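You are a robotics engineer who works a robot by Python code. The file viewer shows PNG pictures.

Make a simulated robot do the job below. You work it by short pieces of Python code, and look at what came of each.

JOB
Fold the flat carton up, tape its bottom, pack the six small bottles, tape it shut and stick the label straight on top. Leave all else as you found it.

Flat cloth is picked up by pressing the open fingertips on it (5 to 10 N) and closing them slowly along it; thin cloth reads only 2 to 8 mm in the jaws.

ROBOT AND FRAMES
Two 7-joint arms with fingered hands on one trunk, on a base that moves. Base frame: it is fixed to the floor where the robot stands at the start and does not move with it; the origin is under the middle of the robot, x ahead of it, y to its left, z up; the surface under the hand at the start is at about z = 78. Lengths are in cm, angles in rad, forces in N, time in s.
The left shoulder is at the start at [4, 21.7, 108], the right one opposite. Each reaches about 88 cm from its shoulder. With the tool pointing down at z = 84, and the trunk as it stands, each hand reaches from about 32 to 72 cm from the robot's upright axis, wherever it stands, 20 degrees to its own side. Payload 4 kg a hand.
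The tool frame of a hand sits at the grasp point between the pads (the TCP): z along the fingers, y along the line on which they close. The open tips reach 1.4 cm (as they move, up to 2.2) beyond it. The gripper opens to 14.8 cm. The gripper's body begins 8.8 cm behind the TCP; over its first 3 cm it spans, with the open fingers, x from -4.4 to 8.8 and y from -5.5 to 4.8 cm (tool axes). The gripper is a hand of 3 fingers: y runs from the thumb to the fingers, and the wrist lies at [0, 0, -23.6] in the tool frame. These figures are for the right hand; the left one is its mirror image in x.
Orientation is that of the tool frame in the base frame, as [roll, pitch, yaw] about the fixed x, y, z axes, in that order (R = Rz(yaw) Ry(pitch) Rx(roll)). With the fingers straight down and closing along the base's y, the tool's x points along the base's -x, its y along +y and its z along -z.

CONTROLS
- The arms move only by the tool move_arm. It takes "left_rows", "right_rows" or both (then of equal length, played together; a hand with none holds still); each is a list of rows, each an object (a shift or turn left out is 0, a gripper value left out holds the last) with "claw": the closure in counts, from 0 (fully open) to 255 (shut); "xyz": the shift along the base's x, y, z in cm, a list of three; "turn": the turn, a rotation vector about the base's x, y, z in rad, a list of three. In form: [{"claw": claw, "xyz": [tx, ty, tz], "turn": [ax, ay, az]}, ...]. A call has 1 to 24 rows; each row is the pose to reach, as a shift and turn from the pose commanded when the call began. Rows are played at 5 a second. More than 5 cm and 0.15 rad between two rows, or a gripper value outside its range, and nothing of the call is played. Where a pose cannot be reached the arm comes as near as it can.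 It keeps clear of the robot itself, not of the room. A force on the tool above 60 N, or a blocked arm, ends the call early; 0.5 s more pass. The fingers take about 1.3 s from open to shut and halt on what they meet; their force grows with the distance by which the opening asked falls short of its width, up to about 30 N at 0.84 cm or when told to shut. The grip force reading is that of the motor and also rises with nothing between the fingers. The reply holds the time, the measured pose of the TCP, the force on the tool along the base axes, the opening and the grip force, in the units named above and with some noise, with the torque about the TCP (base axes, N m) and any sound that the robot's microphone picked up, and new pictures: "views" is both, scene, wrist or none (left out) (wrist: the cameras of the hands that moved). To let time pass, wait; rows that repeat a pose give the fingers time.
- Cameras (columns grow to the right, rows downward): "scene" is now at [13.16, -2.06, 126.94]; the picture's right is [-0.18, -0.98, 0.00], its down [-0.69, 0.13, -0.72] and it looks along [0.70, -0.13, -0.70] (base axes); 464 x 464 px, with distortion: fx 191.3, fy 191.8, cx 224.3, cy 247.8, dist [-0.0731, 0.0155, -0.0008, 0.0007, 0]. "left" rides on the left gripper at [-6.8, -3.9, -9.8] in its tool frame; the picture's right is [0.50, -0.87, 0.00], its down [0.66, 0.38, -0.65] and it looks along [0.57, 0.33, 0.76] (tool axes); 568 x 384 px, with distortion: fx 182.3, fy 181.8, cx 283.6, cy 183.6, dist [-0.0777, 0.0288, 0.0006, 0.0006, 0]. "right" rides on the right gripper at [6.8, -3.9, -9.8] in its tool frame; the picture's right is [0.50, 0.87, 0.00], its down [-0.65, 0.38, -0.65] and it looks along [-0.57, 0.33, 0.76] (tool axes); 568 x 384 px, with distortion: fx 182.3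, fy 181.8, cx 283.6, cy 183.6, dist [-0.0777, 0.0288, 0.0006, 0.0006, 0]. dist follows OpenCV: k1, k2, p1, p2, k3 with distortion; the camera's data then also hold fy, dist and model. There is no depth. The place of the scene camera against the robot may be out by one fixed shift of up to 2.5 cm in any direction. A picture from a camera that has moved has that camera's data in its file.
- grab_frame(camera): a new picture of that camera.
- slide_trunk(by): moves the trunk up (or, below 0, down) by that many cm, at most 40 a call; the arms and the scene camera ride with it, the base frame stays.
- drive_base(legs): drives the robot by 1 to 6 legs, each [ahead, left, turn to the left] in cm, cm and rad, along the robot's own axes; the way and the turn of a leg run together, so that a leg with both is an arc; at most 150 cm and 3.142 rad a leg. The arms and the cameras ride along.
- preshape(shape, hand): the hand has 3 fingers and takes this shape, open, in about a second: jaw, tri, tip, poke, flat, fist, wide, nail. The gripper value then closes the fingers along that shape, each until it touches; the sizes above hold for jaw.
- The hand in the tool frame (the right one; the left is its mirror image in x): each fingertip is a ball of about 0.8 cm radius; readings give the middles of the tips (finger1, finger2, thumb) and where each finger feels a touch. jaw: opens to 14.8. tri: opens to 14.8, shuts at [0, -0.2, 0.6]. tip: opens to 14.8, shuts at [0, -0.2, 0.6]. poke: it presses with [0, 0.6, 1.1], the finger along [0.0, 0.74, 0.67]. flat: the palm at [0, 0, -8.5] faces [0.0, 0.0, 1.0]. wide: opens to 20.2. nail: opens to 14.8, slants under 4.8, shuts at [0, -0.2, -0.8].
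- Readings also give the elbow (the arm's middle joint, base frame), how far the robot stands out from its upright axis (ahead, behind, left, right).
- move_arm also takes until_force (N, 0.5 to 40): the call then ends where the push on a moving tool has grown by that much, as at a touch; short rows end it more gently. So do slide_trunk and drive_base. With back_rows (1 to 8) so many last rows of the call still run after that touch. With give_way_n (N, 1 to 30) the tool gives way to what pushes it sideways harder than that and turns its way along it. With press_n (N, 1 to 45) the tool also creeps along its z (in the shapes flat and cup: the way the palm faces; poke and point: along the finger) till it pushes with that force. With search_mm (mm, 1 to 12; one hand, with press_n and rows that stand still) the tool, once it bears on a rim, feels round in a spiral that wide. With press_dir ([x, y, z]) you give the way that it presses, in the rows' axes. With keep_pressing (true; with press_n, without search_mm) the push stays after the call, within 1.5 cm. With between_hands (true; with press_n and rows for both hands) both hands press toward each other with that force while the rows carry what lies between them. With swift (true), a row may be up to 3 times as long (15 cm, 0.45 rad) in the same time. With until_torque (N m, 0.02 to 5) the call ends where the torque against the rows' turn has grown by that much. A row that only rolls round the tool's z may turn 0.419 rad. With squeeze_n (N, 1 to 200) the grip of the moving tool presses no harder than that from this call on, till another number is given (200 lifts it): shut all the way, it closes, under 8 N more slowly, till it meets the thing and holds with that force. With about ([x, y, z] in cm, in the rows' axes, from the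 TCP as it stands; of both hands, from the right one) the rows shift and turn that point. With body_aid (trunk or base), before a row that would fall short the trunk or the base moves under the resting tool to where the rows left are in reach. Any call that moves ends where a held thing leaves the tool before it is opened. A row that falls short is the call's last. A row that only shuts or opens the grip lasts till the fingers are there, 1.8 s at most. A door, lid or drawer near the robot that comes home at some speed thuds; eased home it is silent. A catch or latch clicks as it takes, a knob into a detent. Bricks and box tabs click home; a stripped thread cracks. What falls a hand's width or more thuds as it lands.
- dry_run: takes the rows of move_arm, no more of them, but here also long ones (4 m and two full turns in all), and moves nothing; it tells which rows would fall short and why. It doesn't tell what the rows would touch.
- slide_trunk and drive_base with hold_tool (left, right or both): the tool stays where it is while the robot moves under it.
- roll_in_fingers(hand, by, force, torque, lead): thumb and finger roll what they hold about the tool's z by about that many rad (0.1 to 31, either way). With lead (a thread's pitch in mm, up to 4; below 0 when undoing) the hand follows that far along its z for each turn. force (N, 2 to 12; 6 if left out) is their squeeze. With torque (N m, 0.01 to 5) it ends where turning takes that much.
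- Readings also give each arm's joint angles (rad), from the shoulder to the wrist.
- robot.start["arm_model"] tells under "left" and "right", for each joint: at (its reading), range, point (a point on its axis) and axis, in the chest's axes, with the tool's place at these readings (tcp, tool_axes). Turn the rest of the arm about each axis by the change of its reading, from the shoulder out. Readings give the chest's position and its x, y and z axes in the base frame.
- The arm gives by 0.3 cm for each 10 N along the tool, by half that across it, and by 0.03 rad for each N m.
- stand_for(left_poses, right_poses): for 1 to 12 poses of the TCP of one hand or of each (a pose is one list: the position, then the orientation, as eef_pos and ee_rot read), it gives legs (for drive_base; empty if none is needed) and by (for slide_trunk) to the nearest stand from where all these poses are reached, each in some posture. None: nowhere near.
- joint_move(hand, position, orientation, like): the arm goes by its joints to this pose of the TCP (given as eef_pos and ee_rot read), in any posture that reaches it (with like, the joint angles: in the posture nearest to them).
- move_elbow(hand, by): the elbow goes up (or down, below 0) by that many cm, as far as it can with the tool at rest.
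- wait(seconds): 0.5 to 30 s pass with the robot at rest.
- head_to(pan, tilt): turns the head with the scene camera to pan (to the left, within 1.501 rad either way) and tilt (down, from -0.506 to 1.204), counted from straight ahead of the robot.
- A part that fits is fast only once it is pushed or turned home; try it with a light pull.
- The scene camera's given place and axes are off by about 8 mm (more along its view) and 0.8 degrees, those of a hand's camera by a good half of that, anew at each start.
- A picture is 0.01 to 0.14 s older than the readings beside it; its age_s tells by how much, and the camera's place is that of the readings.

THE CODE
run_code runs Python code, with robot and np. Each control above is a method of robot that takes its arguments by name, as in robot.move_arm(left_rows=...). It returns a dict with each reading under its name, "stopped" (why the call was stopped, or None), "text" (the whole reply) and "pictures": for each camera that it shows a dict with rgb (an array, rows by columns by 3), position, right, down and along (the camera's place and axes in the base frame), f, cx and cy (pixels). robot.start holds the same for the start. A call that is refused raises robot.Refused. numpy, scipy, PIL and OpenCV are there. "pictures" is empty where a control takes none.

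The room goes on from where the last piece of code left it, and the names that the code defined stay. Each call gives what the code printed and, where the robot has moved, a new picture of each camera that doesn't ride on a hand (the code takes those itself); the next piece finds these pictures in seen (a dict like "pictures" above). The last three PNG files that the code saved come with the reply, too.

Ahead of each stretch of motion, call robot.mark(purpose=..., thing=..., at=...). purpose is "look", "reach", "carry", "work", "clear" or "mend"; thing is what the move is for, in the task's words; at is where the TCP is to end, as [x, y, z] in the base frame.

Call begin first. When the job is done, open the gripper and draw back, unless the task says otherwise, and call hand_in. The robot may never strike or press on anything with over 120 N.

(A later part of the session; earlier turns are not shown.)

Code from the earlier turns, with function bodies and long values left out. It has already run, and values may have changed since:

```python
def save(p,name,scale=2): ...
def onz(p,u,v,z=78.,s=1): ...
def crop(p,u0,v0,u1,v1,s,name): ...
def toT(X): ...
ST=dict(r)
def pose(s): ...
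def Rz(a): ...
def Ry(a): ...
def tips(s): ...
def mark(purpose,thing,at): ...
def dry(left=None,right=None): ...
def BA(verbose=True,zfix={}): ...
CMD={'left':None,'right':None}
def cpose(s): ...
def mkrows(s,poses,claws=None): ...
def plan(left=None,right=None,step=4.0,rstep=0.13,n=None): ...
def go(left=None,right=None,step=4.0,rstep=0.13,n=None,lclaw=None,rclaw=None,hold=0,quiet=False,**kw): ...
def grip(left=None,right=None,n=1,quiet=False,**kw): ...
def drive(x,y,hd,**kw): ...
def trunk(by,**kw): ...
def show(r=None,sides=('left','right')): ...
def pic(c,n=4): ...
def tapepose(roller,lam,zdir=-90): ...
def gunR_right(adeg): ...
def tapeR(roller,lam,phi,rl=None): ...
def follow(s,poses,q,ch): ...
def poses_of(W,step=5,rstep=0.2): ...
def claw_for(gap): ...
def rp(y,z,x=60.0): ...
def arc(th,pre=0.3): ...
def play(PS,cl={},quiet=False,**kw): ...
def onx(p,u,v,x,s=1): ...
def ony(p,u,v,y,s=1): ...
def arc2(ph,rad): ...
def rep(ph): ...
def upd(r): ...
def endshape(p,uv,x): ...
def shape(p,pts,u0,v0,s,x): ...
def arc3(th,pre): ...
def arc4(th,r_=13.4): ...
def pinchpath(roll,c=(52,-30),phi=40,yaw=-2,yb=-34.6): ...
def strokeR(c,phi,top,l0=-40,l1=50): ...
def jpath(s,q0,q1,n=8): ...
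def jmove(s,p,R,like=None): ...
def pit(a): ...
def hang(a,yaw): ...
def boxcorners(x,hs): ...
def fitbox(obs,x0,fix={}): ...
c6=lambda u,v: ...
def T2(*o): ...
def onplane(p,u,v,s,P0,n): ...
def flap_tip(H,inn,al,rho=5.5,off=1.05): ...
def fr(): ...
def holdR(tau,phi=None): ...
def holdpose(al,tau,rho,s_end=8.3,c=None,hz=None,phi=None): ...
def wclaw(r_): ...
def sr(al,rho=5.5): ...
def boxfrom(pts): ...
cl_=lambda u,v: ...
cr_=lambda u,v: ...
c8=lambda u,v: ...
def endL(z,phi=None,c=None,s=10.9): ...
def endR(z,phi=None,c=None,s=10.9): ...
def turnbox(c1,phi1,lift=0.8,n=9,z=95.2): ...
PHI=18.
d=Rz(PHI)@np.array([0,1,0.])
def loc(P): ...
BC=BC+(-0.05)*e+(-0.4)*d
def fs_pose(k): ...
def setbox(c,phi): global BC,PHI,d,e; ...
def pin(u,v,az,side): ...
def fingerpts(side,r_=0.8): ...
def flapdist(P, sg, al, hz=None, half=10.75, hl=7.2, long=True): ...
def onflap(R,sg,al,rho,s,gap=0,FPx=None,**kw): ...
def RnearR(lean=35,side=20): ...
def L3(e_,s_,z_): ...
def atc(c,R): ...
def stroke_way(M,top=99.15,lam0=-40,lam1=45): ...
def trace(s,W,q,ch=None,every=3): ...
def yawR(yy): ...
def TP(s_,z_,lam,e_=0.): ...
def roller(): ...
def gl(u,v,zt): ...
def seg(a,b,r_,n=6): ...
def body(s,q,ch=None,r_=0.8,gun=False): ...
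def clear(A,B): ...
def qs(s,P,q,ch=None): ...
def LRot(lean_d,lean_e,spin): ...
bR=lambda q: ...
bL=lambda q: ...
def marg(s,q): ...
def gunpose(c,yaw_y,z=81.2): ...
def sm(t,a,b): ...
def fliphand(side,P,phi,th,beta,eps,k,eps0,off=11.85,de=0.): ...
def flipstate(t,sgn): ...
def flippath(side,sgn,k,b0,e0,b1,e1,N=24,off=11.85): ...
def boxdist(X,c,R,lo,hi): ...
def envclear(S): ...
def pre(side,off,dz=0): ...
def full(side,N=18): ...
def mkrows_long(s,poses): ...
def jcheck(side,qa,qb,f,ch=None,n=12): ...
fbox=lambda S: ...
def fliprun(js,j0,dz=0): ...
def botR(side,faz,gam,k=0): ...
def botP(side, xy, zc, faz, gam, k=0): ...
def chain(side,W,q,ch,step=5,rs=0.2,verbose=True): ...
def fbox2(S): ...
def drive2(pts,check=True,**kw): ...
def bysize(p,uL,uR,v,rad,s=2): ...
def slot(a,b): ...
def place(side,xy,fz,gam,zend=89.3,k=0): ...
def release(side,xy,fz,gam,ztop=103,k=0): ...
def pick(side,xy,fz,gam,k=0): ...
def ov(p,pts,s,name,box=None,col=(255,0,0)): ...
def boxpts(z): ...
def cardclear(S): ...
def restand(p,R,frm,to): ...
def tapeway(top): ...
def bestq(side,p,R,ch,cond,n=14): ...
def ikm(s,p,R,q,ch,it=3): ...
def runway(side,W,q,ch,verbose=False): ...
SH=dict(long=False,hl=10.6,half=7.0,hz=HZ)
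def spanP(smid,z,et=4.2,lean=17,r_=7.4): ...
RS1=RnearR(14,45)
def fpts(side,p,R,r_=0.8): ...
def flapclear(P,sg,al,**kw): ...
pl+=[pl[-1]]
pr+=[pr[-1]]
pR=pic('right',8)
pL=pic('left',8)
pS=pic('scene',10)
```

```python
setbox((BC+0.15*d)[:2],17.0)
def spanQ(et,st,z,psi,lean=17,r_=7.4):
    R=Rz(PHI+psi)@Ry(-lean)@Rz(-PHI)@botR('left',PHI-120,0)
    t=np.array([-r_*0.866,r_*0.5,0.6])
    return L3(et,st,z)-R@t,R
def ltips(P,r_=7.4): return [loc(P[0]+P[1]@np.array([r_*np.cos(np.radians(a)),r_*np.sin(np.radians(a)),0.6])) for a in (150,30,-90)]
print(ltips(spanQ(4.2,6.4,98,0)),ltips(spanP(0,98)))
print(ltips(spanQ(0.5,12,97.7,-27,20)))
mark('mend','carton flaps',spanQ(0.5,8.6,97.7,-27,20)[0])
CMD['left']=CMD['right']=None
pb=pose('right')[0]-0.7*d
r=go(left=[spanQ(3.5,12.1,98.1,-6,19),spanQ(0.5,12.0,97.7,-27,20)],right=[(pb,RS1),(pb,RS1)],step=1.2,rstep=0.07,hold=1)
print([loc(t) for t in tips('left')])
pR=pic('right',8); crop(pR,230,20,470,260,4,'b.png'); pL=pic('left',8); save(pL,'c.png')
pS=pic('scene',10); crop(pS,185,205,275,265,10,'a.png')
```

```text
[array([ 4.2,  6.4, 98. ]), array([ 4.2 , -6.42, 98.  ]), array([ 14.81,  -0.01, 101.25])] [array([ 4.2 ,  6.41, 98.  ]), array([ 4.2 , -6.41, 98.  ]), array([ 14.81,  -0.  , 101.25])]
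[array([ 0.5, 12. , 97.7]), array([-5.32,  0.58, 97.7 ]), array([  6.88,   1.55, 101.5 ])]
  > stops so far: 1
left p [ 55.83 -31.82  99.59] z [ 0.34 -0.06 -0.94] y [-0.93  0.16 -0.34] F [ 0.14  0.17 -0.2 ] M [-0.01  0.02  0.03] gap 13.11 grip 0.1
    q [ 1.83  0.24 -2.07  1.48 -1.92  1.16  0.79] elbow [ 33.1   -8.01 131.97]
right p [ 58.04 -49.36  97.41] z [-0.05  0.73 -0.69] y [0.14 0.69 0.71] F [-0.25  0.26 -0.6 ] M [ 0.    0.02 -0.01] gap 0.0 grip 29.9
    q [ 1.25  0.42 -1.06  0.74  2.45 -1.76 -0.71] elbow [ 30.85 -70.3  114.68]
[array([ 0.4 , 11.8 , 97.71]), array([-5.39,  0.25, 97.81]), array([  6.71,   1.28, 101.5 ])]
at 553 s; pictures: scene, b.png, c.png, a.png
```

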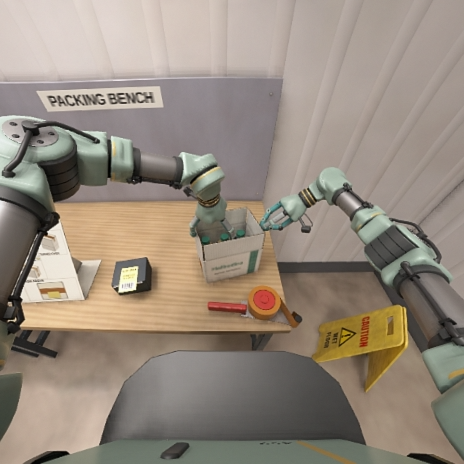

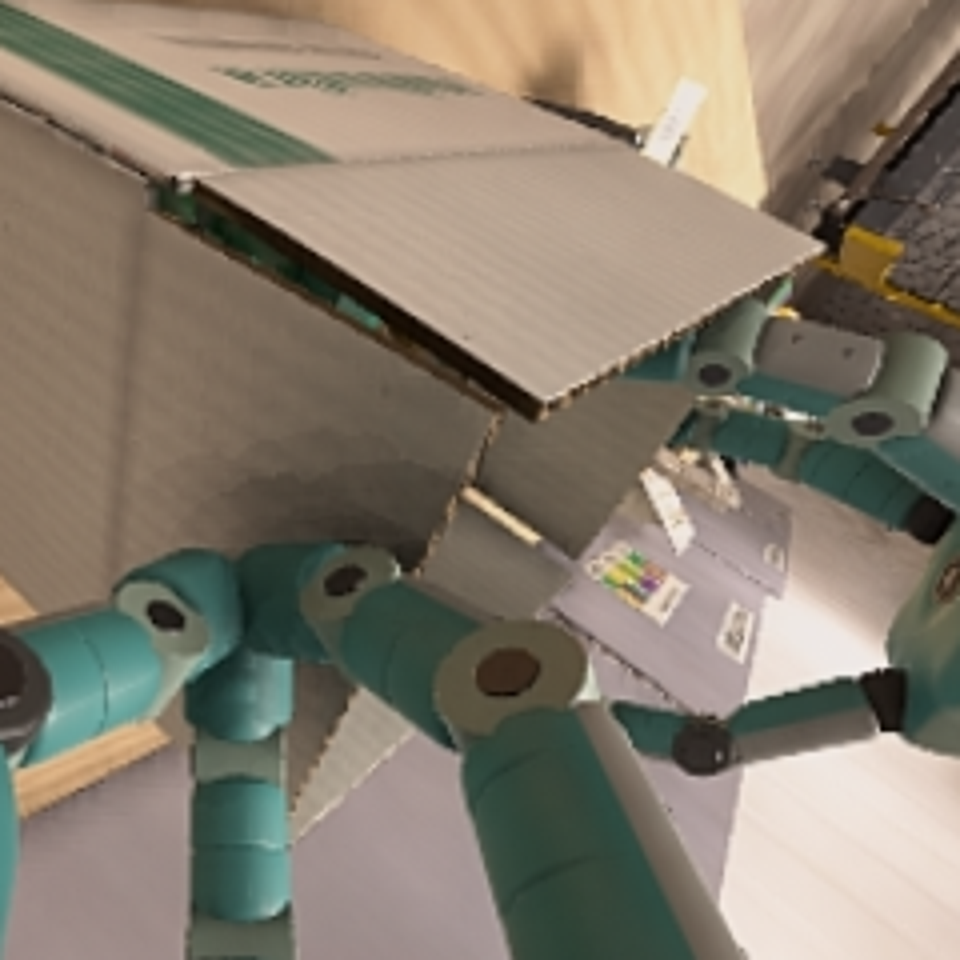

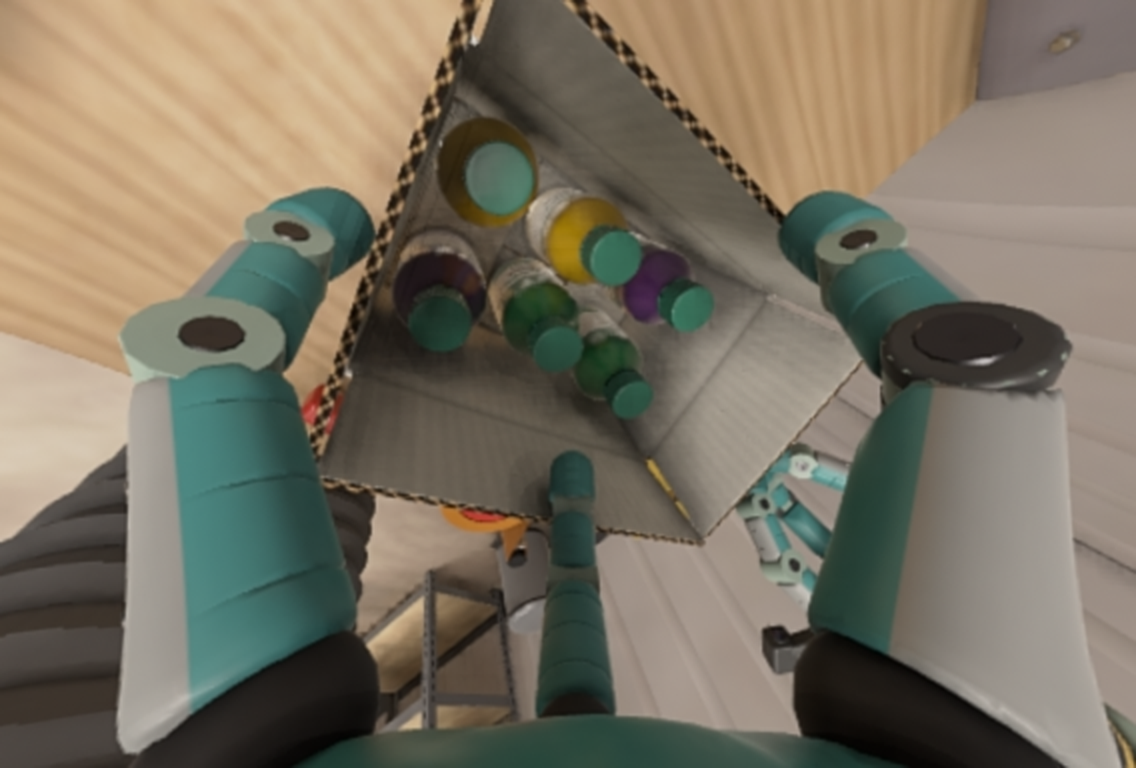

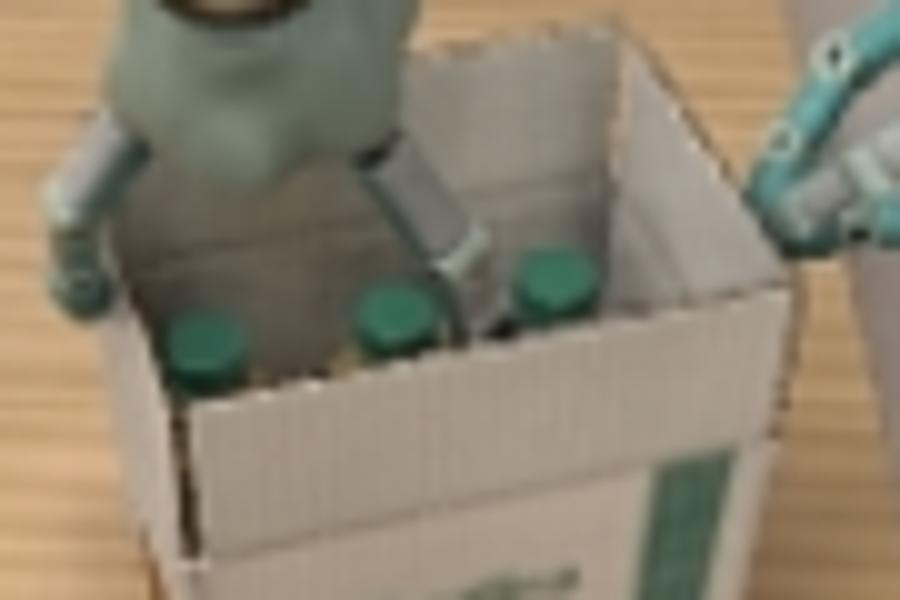

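```python
r=go(left=[spanQ(0.2,12.0,97.7,-33,20)],step=1.0,rstep=0.06,hold=0)
print([loc(t) for t in tips('left')])
pR=pic('right',8); crop(pR,230,20,470,260,4,'b.png'); pL=pic('left',8); save(pL,'c.png')
```

```text
> left_touch: [-, [6.95, 4.44, -1.37], -]
  > stops so far: 1
left p [ 54.88 -32.17  99.52] z [ 0.33 -0.09 -0.94] y [-0.91  0.25 -0.34] F [ 1.66 -0.36  1.1 ] M [-0.07  0.05  0.16] gap 13.1 grip 0.0
    q [ 1.83  0.26 -2.06  1.53 -1.91  1.14  0.73] elbow [ 33.1   -7.52 132.37]
[array([ 0.07, 11.71, 97.63]), array([-6.57,  0.73, 97.81]), array([  5.37,   0.64, 101.42])]
at 554 s; pictures: scene, b.png, c.png
```

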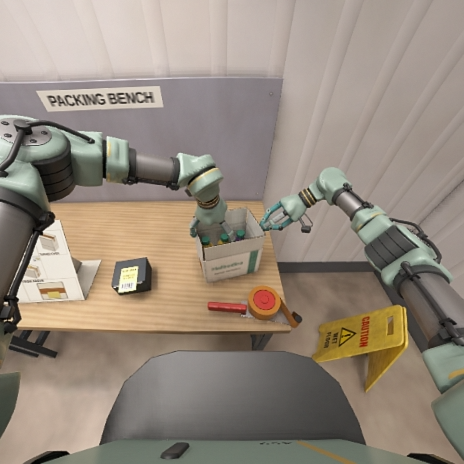

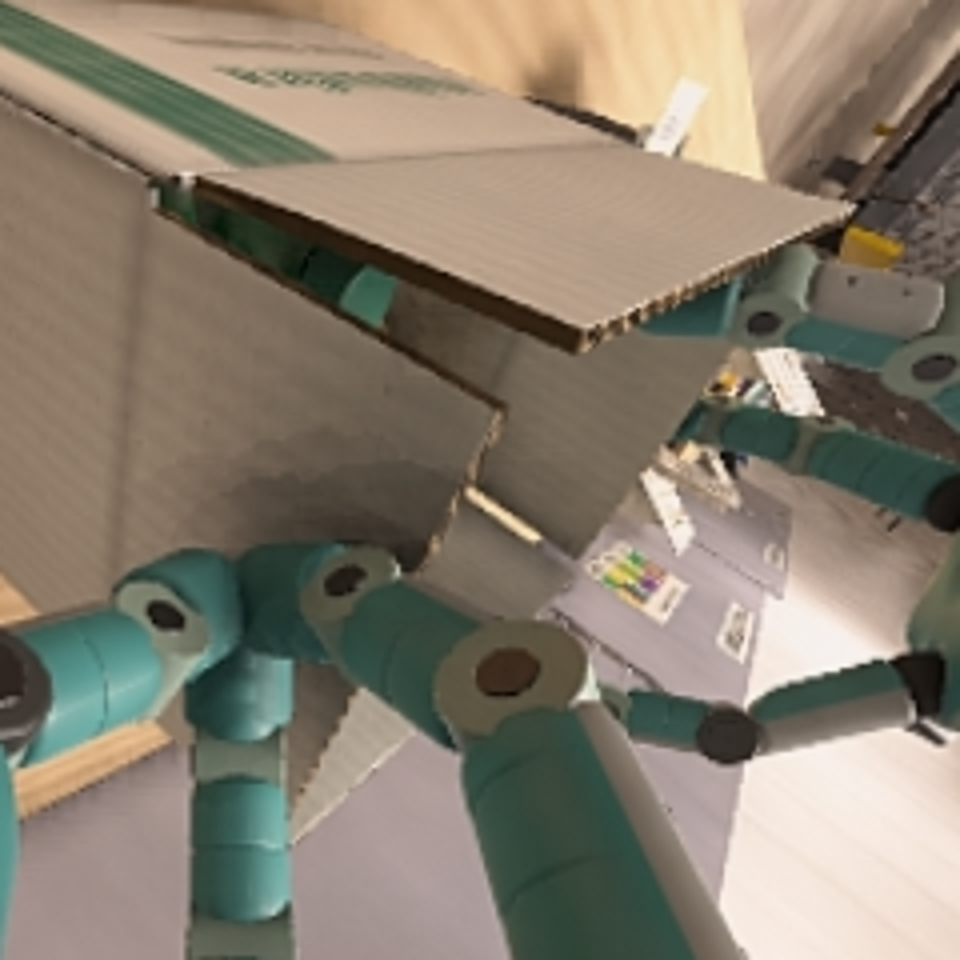

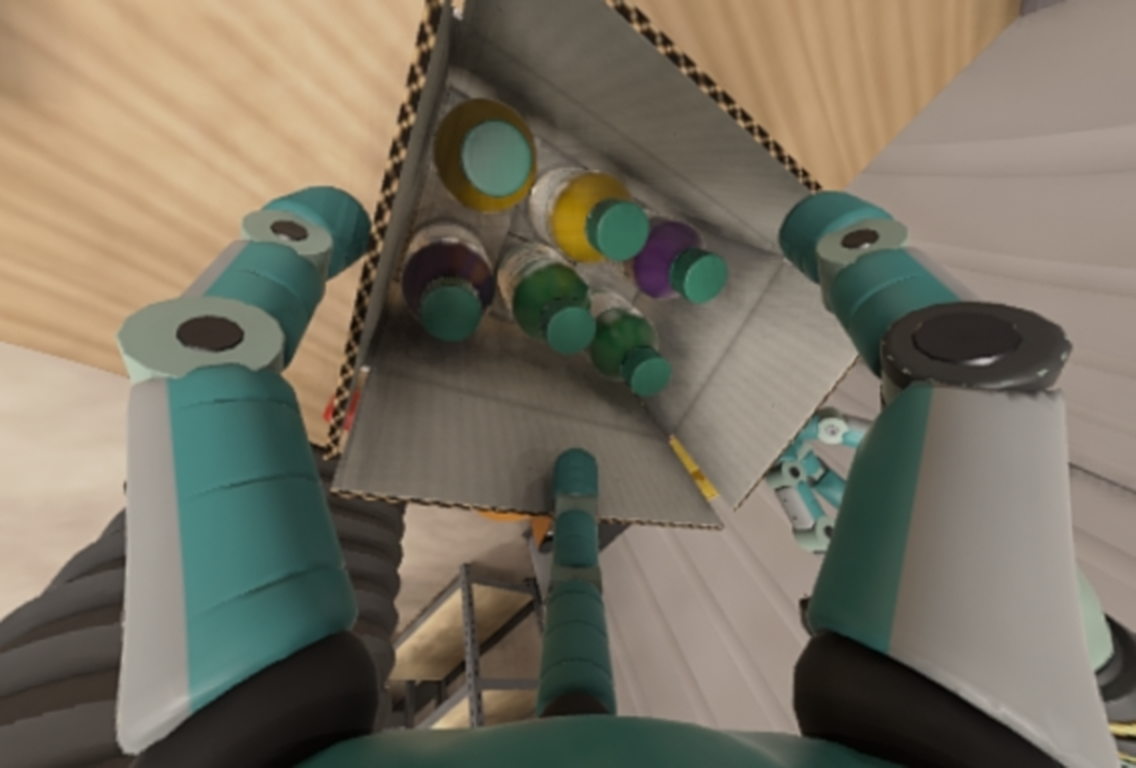

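```python
mark('work','carton flaps',spanP(0,92.6)[0])
pr=[onflap(RS1,-1,al,4.9,-2.6,**SH) for al in (8,14,20,26,32,38,38,38)]
pl=[spanQ(0.2,s_,97.7,-33,20) for s_ in (11.5,10.9,10.3,9.7,9.1,8.6,8.6,8.6)]
r=play({'left':pl,'right':pr},until_force=10)
print([loc(t) for t in tips('left')],[loc(t) for t in tips('right')])
pS=pic('scene'); pL=pic('left'); pR=pic('right'); crop(pS,175,190,290,305,6,'a.png'); save(pL,'c.png'); save(pR,'b.png')
```

```text
> left_mean force: [-0.96, 5.58, 0.4]
  > left_touch: [[-5.8, 3.55, 1.05], [7.02, 4.53, -1.4], -]
  > right_mean force: [2.09, -4.33, 0.83]
  > stops so far: 1
left p [ 55.72 -35.14  99.47] z [ 0.32 -0.09 -0.94] y [-0.91  0.25 -0.33] F [0.34 5.76 0.  ] M [0.08 0.05 0.04] gap 13.19 grip 0.1
    q [ 1.81  0.18 -2.05  1.42 -1.89  1.16  0.69] elbow [ 33.91 -10.54 131.39]
right p [ 56.83 -45.91  96.92] z [-0.04  0.73 -0.69] y [0.14 0.68 0.71] F [ 0.74 -5.49  1.8 ] M [-0.04  0.01  0.02] gap 0.0 grip 29.6
    q [ 1.21  0.43 -1.07  0.9   2.38 -1.66 -0.64] elbow [ 30.41 -70.54 113.25]
[array([-0.  ,  8.35, 97.72]), array([-6.91, -2.26, 97.63]), array([  5.3 ,  -2.46, 101.33])] [array([-3.08, -8.54, 96.85]), array([-2.14, -8.83, 96.7 ]), array([-2.79, -9.25, 96.12])]
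at 556 s; pictures: scene, a.png, c.png, b.png
```

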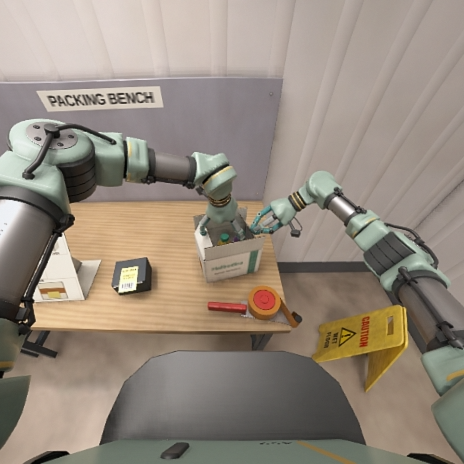

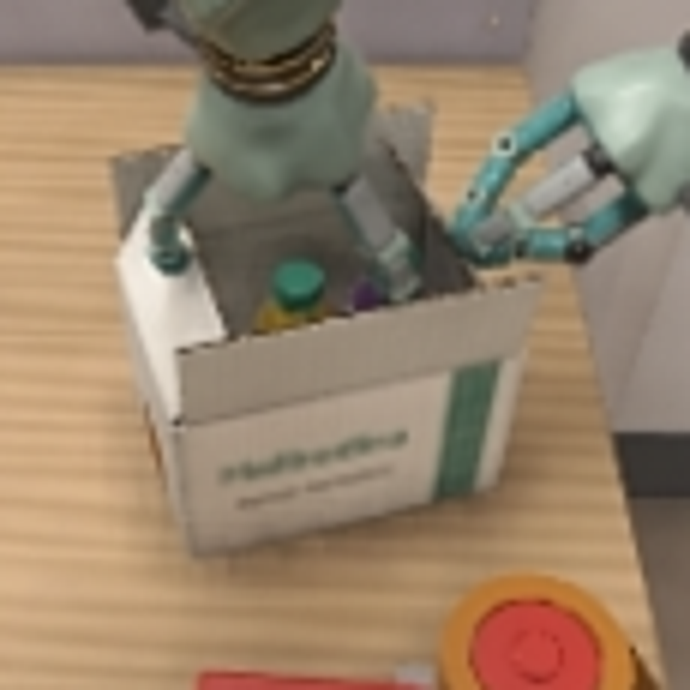

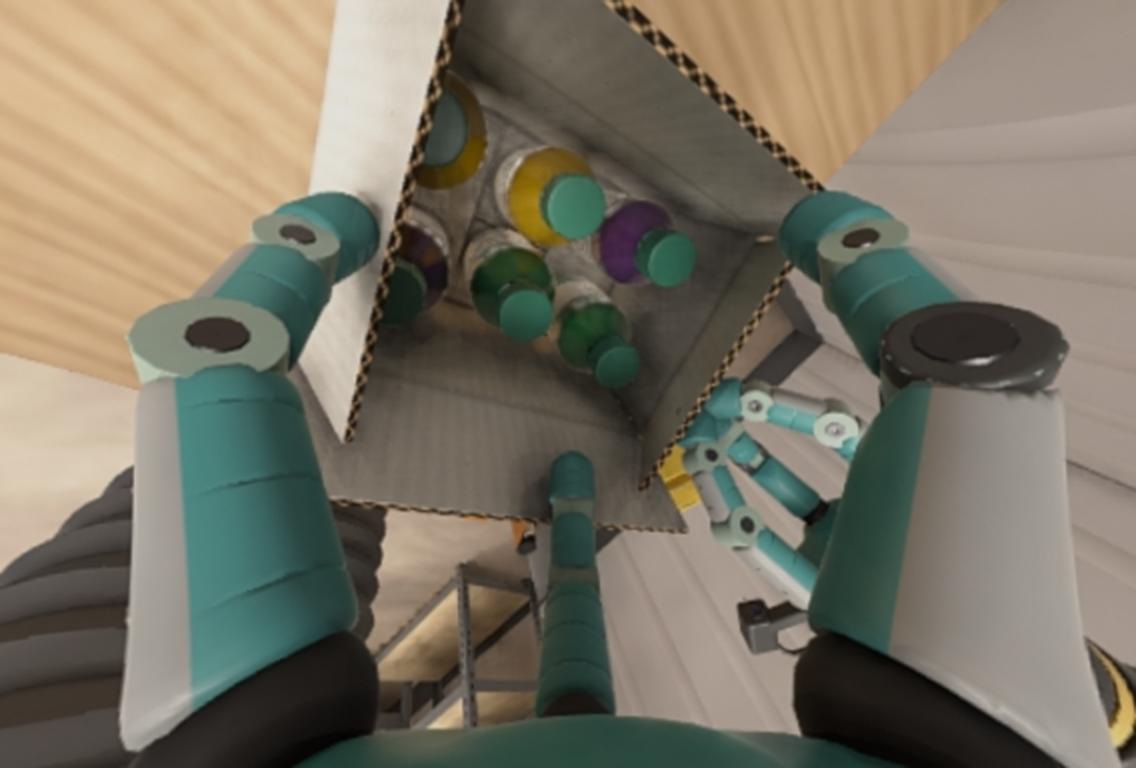

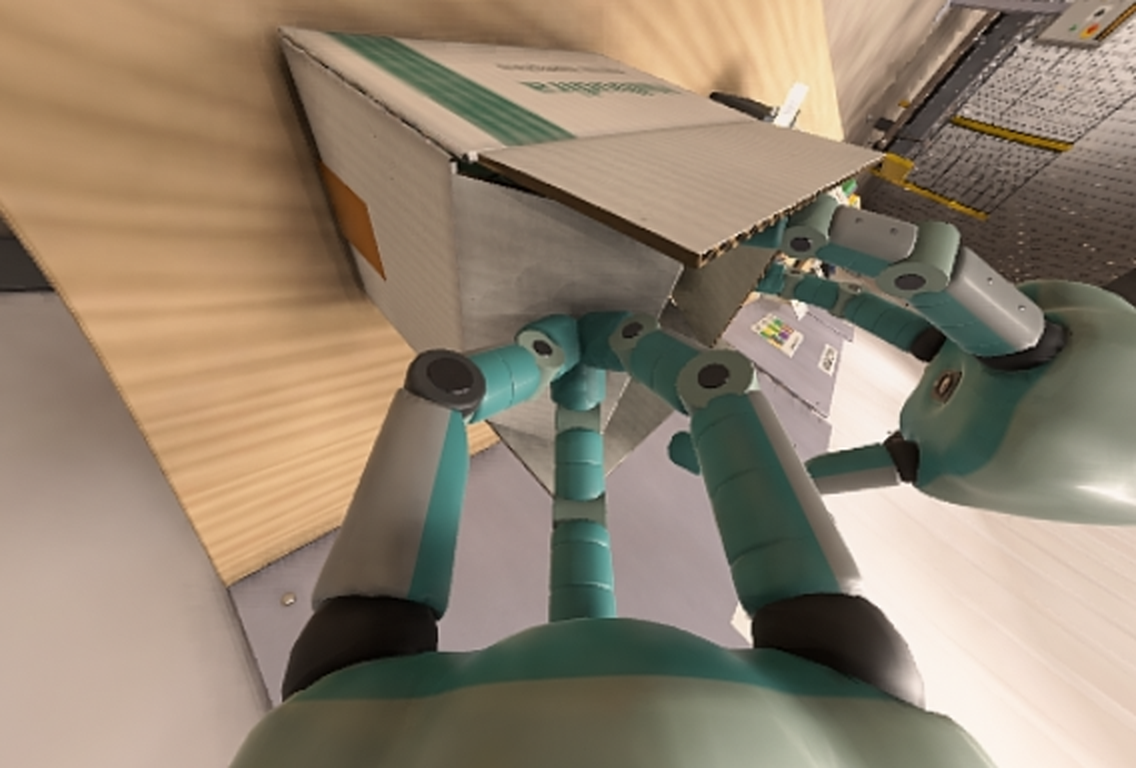

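```python
def dense(P,k=4): return P
LS=[(0.9,8.6,97.7,-28,20),(1.7,8.6,97.7,-23,19.5),(2.5,8.6,97.7,-17.5,19),(3.3,8.6,97.7,-12,18.5),(3.9,8.4,97.6,-7,18),(4.2,8.0,97.4,-3,17.5),(4.2,7.4,97.1,0,17),(4.2,6.8,96.8,0,17),(4.2,6.4,96.4,0,17),(4.2,6.4,95.9,0,17)]
AL=[38,38,40,44,50,56,61,64,64,64]
pl=[spanQ(*x) for x in LS]; pr=[onflap(RS1,-1,al,4.7,-2.8,**SH) for al in AL]
for a,b,al in zip(pl,pr,AL):
    A=fpts('left',*a,7.4); B=fpts('right',*b)
    print(al,ltips(a)[1],'hands',(np.linalg.norm(A[:,None]-B[None],axis=2).min()-2).round(1),'R flap',flapclear(A,-1,al,**SH)-1.0,'far flap',flapclear(A,1,0)-1.1,'near',flapclear(B,-1,0)-1.1)
for z in (95,94,93,92.5):
    a=spanQ(4.2,6.4,z,0,17); A=fpts('left',*a,7.4); palm=a[0]+np.array([[x,y,-8.6] for x in np.linspace(-4.4,4.4,7) for y in np.linspace(-4.4,4.4,7) if x*x+y*y<21])@a[1].T
    print(z,flapclear(A,1,0)-1.1,flapclear(palm,1,0))
```

```text
38 [-5.12 -2.72 97.7 ] hands 3.4 R flap 1.9500000000000002 far flap 1.15 near 0.8299999999999998
38 [-3.31 -3.2  97.7 ] hands 2.2 R flap 1.37 far flap 1.6 near 0.8299999999999998
40 [-1.35 -3.62 97.7 ] hands 1.7 R flap 0.79 far flap 2.86 near 0.7899999999999998
44 [ 0.64 -3.94 97.7 ] hands 1.9 R flap 0.54 far flap 2.8 near 0.71
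50 [ 2.34 -4.32 97.6 ] hands 1.9 R flap 0.44999999999999996 far flap 2.1999999999999997 near 0.6099999999999999
56 [ 3.53 -4.8  97.4 ] hands 2.1 R flap 0.5800000000000001 far flap 1.9 near 0.44999999999999996
61 [ 4.2  -5.42 97.1 ] hands 2.1 R flap 1.08 far flap 1.9 near 0.31999999999999984
64 [ 4.2  -6.02 96.8 ] hands 1.6 R flap 1.44 far flap 1.9 near 0.26
64 [ 4.2  -6.42 96.4 ] hands 1.4 R flap 1.2599999999999998 far flap 1.9 near 0.26
64 [ 4.2  -6.42 95.9 ] hands 1.3 R flap 0.81 far flap 1.9 near 0.26
95 1.9 6.03
94 1.9 5.11
93 1.9 4.13
92.5 1.9 3.64
at 556 s; pictures: none, as the robot has not moved
```

```python
pl2=pl+[spanQ(4.2,6.4,z,0,17) for z in (95.3,94.7,94.1,94.1,94.1)]; pr2=pr+[pr[-1]]*5
r=play({'left':pl2,'right':pr2},until_force=22)
print([loc(t) for t in tips('left')],[loc(t) for t in tips('right')])
pS=pic('scene'); pL=pic('left'); pR=pic('right'); crop(pS,175,190,290,305,6,'a.png'); save(pL,'c.png'); save(pR,'b.png')
```

```text
> left_mean force: [0.65, -0.71, 6.88]
  > left_touch: [[-6.84, 4.43, 1.31], [6.45, 4.18, 1.23], -]
  > right_mean force: [0.13, -0.58, 0.86]
  > stops so far: 1
left p [ 64.21 -34.55  96.16] z [ 0.28  0.08 -0.96] y [-0.91 -0.29 -0.29] F [ 1.3  -0.59  6.9 ] M [-0.09  0.19 -0.03] gap 13.28 grip 0.0
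    q [ 1.62 -0.12 -2.07  0.61 -1.77  1.38  0.67] elbow [ 34.16 -21.51 124.47]
right p [ 56.21 -44.34  95.46] z [-0.05  0.73 -0.69] y [0.14 0.69 0.71] F [ 0.35 -0.28  0.6 ] M [-0.03  0.01  0.02] gap 0.0 grip 30.1
    q [ 1.18  0.42 -1.07  0.93  2.34 -1.61 -0.64] elbow [ 30.36 -69.95 112.16]
[array([ 4.22,  6.04, 94.49]), array([ 4.26, -7.14, 94.66]), array([14.81, -0.53, 97.69])] [array([-3.21, -6.85, 95.39]), array([-2.33, -7.09, 95.14]), array([-3.02, -7.57, 94.72])]
at 563 s; pictures: scene, a.png, c.png, b.png
```

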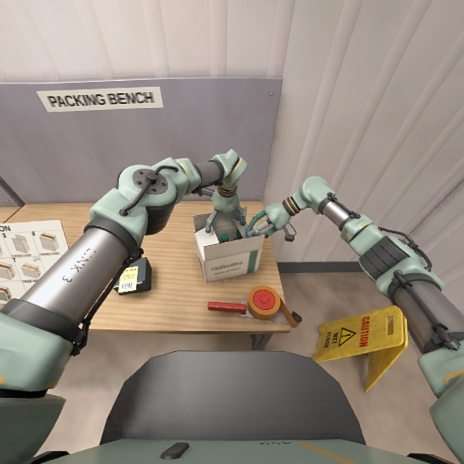

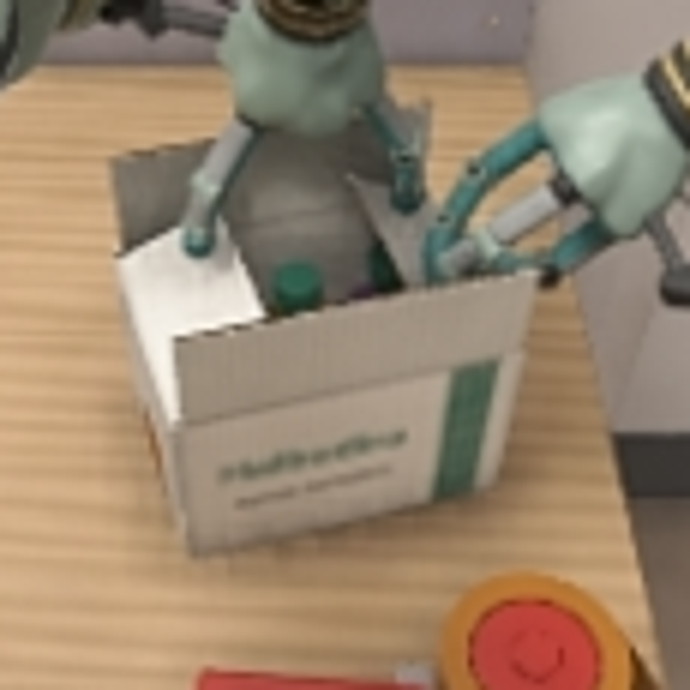

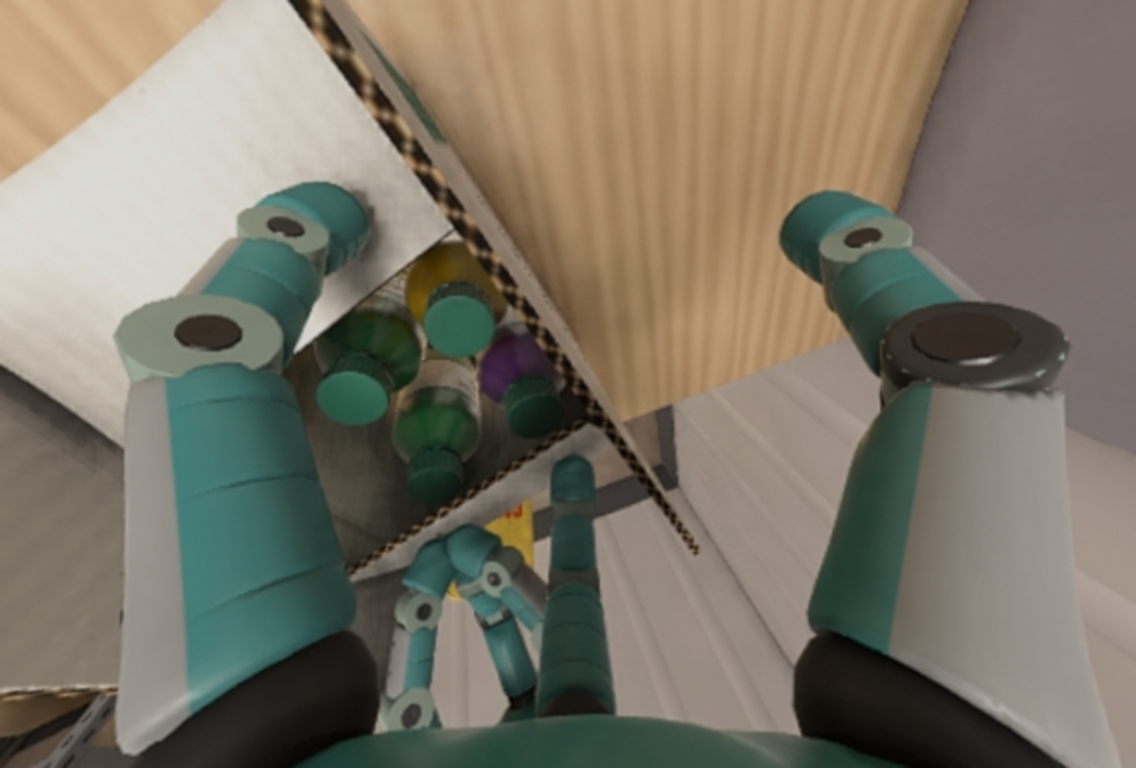

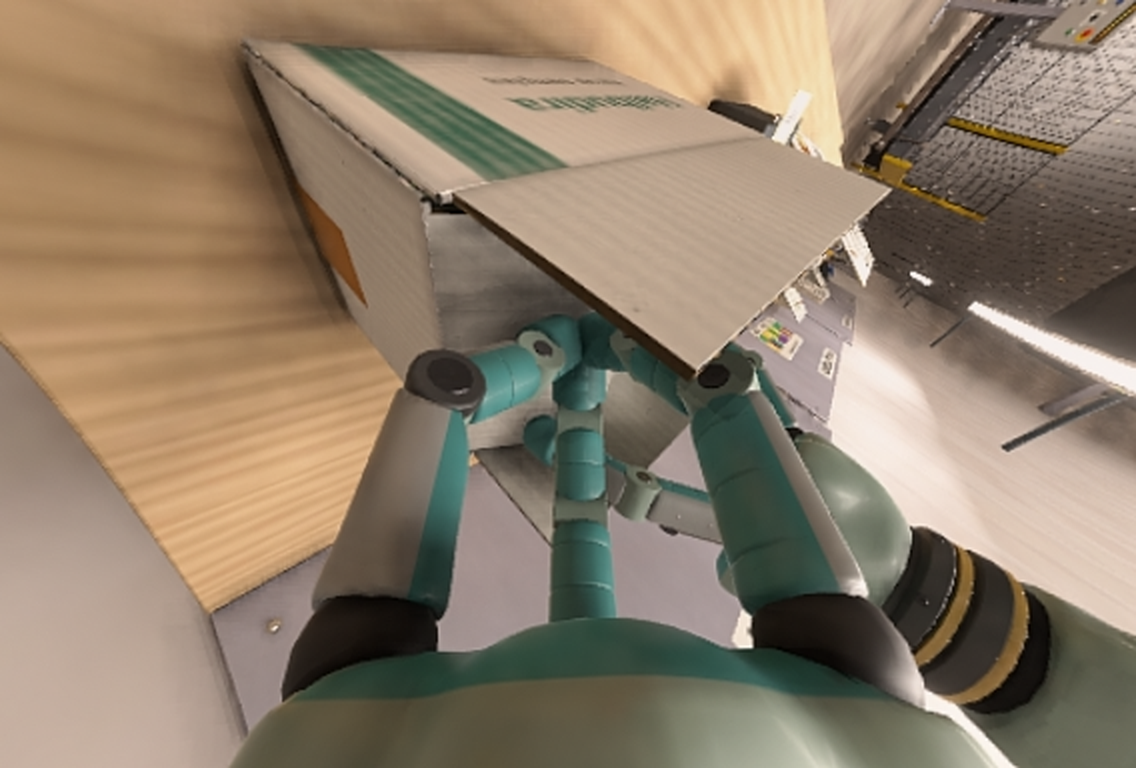

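```python
RN=RnearR(35,20)
LF=dict(hz=92.1,hl=7.2,half=10.4)
fold=[onflap(RN,-1,al,5.3 if al<60 else 5.0,0.3,**LF) for al in (-3,10,22,34,46,58,70,80,88)]
for al,(p,R) in zip((-3,10,22,34,46,58,70,80,88),fold): print(al,loc(p+R@[0,0,.6]))
WR=[atc(L3(-2.6,-11.5,99.5),RS1),atc(L3(-5,-11.5,102),RnearR(20,38)),atc(L3(-10.5,-5,101.5),RnearR(30,26)),atc(L3(-10.2,0,98),RN)]
WL=[spanQ(4.2,6.8,92.3,0,17)]
PS,N=plan(left=WL,right=WR,step=3)
qLs=qs('left',PS['left'],np.array(ST['left_joint angles'])); QR=qs('right',PS['right']+fold,np.array(ST['right_joint angles']))
print(N,[float(flapclear(fpts('right',p,R),-1,2)) for p,R in PS['right']])
print([float(clear(body('left',qLs[min(i,N-1)],None,7.4),body('right',b,None,0.8))[0]) for i,b in enumerate(QR)])
print(QR[-1].round(2))
dry(right=WR+fold);
```

```text
-3 [-9.67  0.3  97.28]
10 [-7.97  0.3  97.62]
22 [-6.59  0.3  97.57]
34 [-5.33  0.3  97.23]
46 [-4.23  0.3  96.66]
58 [-3.39  0.3  96.01]
70 [-2.97  0.3  95.11]
80 [-2.52  0.3  94.37]
88 [-2.25  0.3  93.73]
9 [2.17, 3.2, 3.2, 2.49, 2.13, 3.05, 3.65, 2.81, 2.28]
[2.2, 3.6, 5.4, 7.0, 7.9, 8.0, 8.1, 7.5, 7.5, 7.3, 5.6, 4.2, 3.1, 2.2, 1.6, 1.7, 1.7, 1.8]
[ 1.12  0.46 -1.26  1.63  1.34 -1.19 -0.01]
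every row is in reach
right fingertips at the last pose, as now bent (base frame): [[60.6, -24.1, 93.8], [61.5, -24.1, 94.0], [61.2, -24.8, 93.5]]
at 563 s; pictures: scene
```

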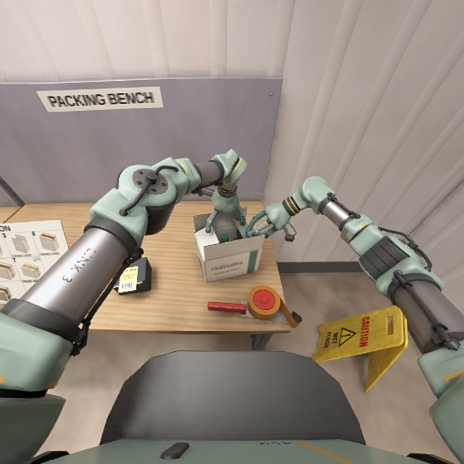

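```python
r=go(left=WL,right=WR,step=3,hold=2)
print([loc(t) for t in tips('left')],[loc(t) for t in tips('right')])
pS=pic('scene'); pL=pic('left'); pR=pic('right'); crop(pS,175,190,290,305,6,'a.png'); save(pL,'c.png'); save(pR,'b.png')
```

```text
left off target by [-0.03 -0.66  0.6 ]
  > left_mean force: [0.86, -2.06, 8.15]
  > left_touch: [[-6.74, 4.42, 1.2], [6.38, 4.26, 1.37], -]
  > right_mean force: [-0.13, 0.2, -0.13]
  > stops so far: 1
left p [ 63.86 -34.35  94.56] z [ 0.28  0.08 -0.96] y [-0.91 -0.29 -0.29] F [ 0.32 -1.81  8.2 ] M [-0.23  0.26  0.03] gap 13.01 grip 0.1
    q [ 1.59 -0.12 -2.08  0.62 -1.78  1.34  0.69] elbow [ 34.21 -21.33 123.52]
right p [ 46.61 -39.74  98.42] z [ 0.42  0.49 -0.77] y [-0.01  0.85  0.53] F [ 0.55  0.19 -0.2 ] M [-0.04  0.02 -0.03] gap 0.0 grip 30.3
    q [ 1.14  0.63 -1.24  2.03  1.35 -1.35  0.27] elbow [ 25.99 -76.96 112.08]
[array([ 3.78,  6.27, 92.92]), array([ 4.11, -6.56, 92.99]), array([14.55, -0.22, 96.06])] [array([-10.83,   0.3 ,  98.01]), array([-10.  ,  -0.12,  98.21]), array([-10.63,  -0.65,  97.75])]
at 566 s; pictures: scene, a.png, c.png, b.png
```

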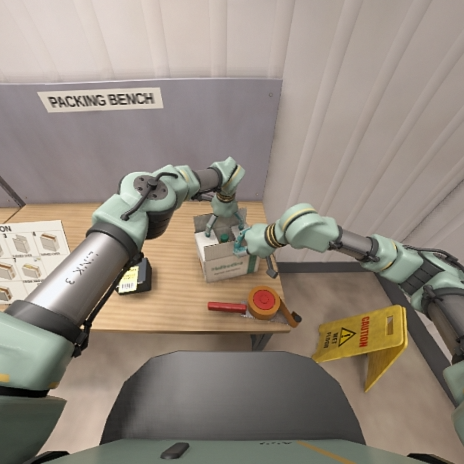

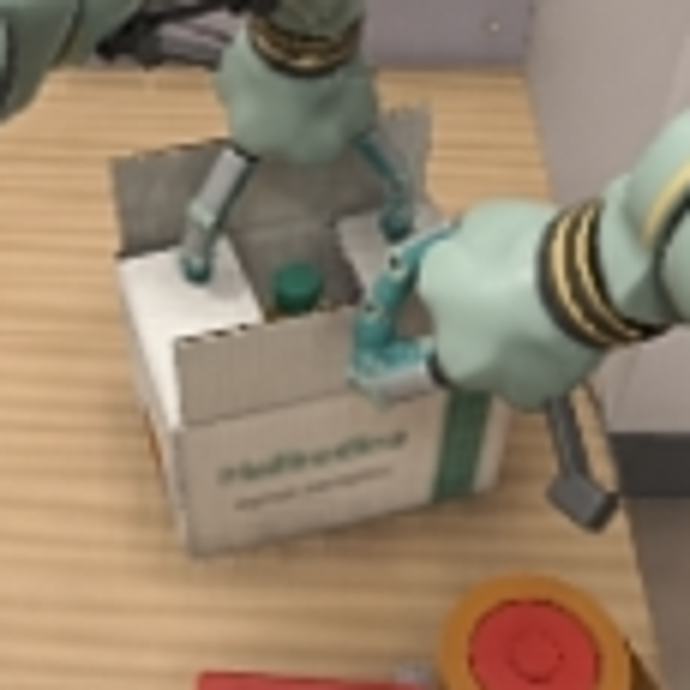

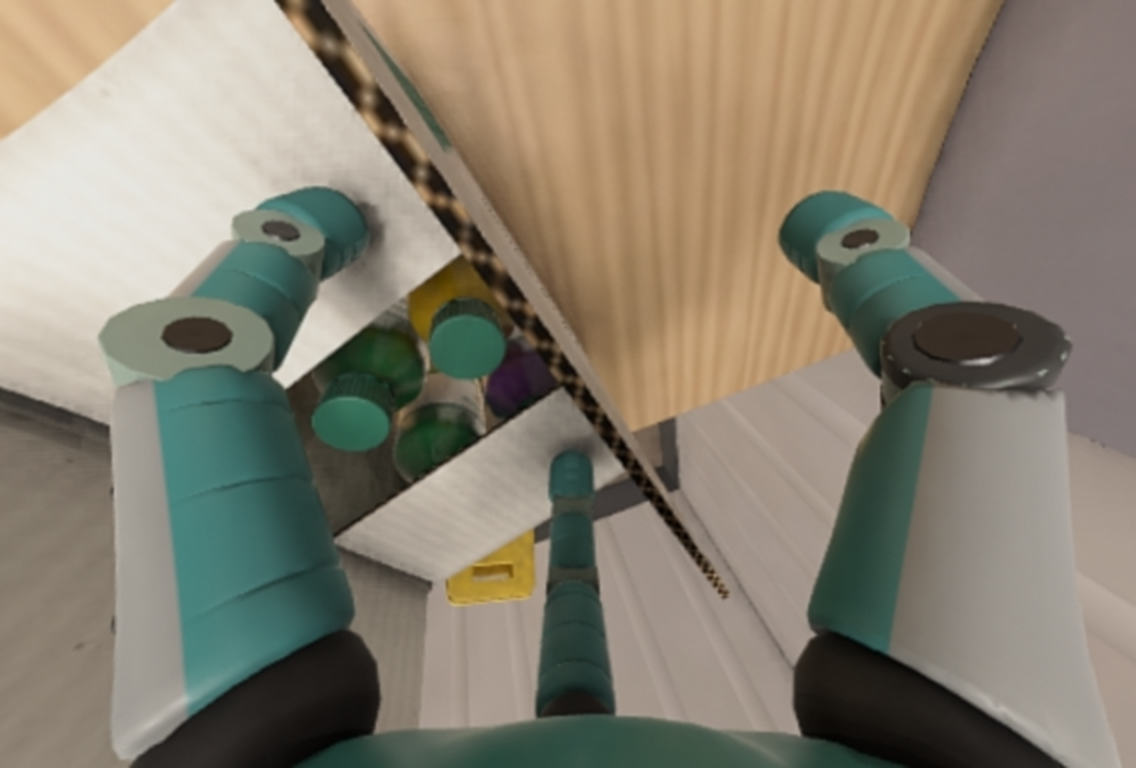

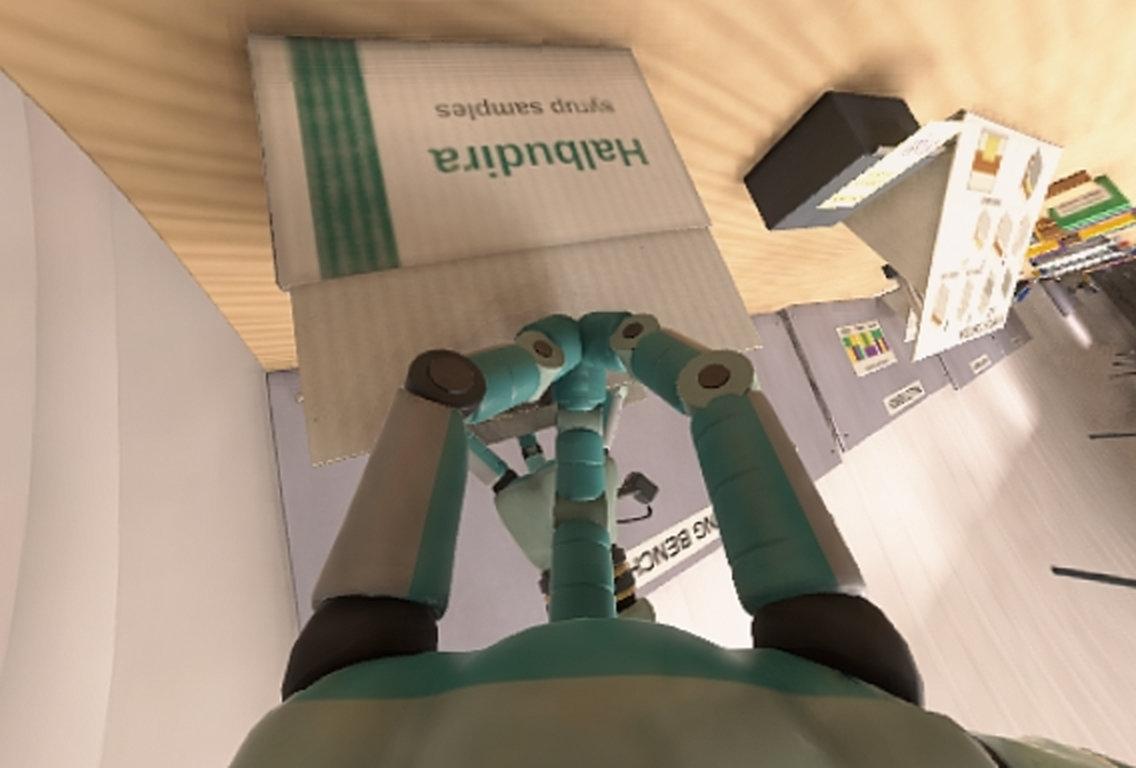

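```python
r=go(left=[spanQ(4.2,6.8,91.75,0,17)],step=0.4,quiet=True)
print([loc(t) for t in tips('left')],toT(ST['left_ft_force']))
mark('work','carton flaps',fold[-1][0])
fold=[onflap(RN,-1,al,5.3 if al<60 else 5.0,0.3,**LF) for al in (2,10,18,26,34,42,50,58,66,74,80,86,86,86)]
r=play({'right':fold},until_force=16)
print([loc(t) for t in tips('left')],[loc(t) for t in tips('right')])
pS=pic('scene'); pL=pic('left'); pR=pic('right'); crop(pS,175,190,290,305,6,'a.png'); save(pL,'c.png'); save(pR,'b.png')
```

```text
left off target by [-0.03 -0.55  0.45]
[array([ 3.89,  6.35, 92.07]), array([ 4.06, -6.6 , 92.31]), array([14.58, -0.1 , 95.34])] [-0.32 -2.39  7.7 ]
  > left_mean force: [0.05, -0.77, 6.82]
  > left_touch: [[-6.61, 4.45, 1.4], [6.71, 4.35, 1.31], -]
  > right_mean force: [-2.33, -1.22, 4.53]
  > stops so far: 1
right p [ 54.07 -37.19  94.64] z [ 0.42  0.49 -0.77] y [-0.01  0.84  0.54] F [-3.25 -0.82  4.1 ] M [0.03 0.04 0.01] gap 0.0 grip 30.2
    q [ 1.11  0.47 -1.24  1.66  1.34 -1.21 -0.  ] elbow [ 28.49 -71.74 110.28]
[array([ 4.  ,  6.34, 92.25]), array([ 4.14, -6.5 , 92.26]), array([14.63, -0.01, 95.41])] [array([-2.96,  0.55, 94.23]), array([-2.12,  0.21, 94.55]), array([-2.75, -0.4 , 93.97])]
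at 572 s; pictures: scene, a.png, c.png, b.png
```

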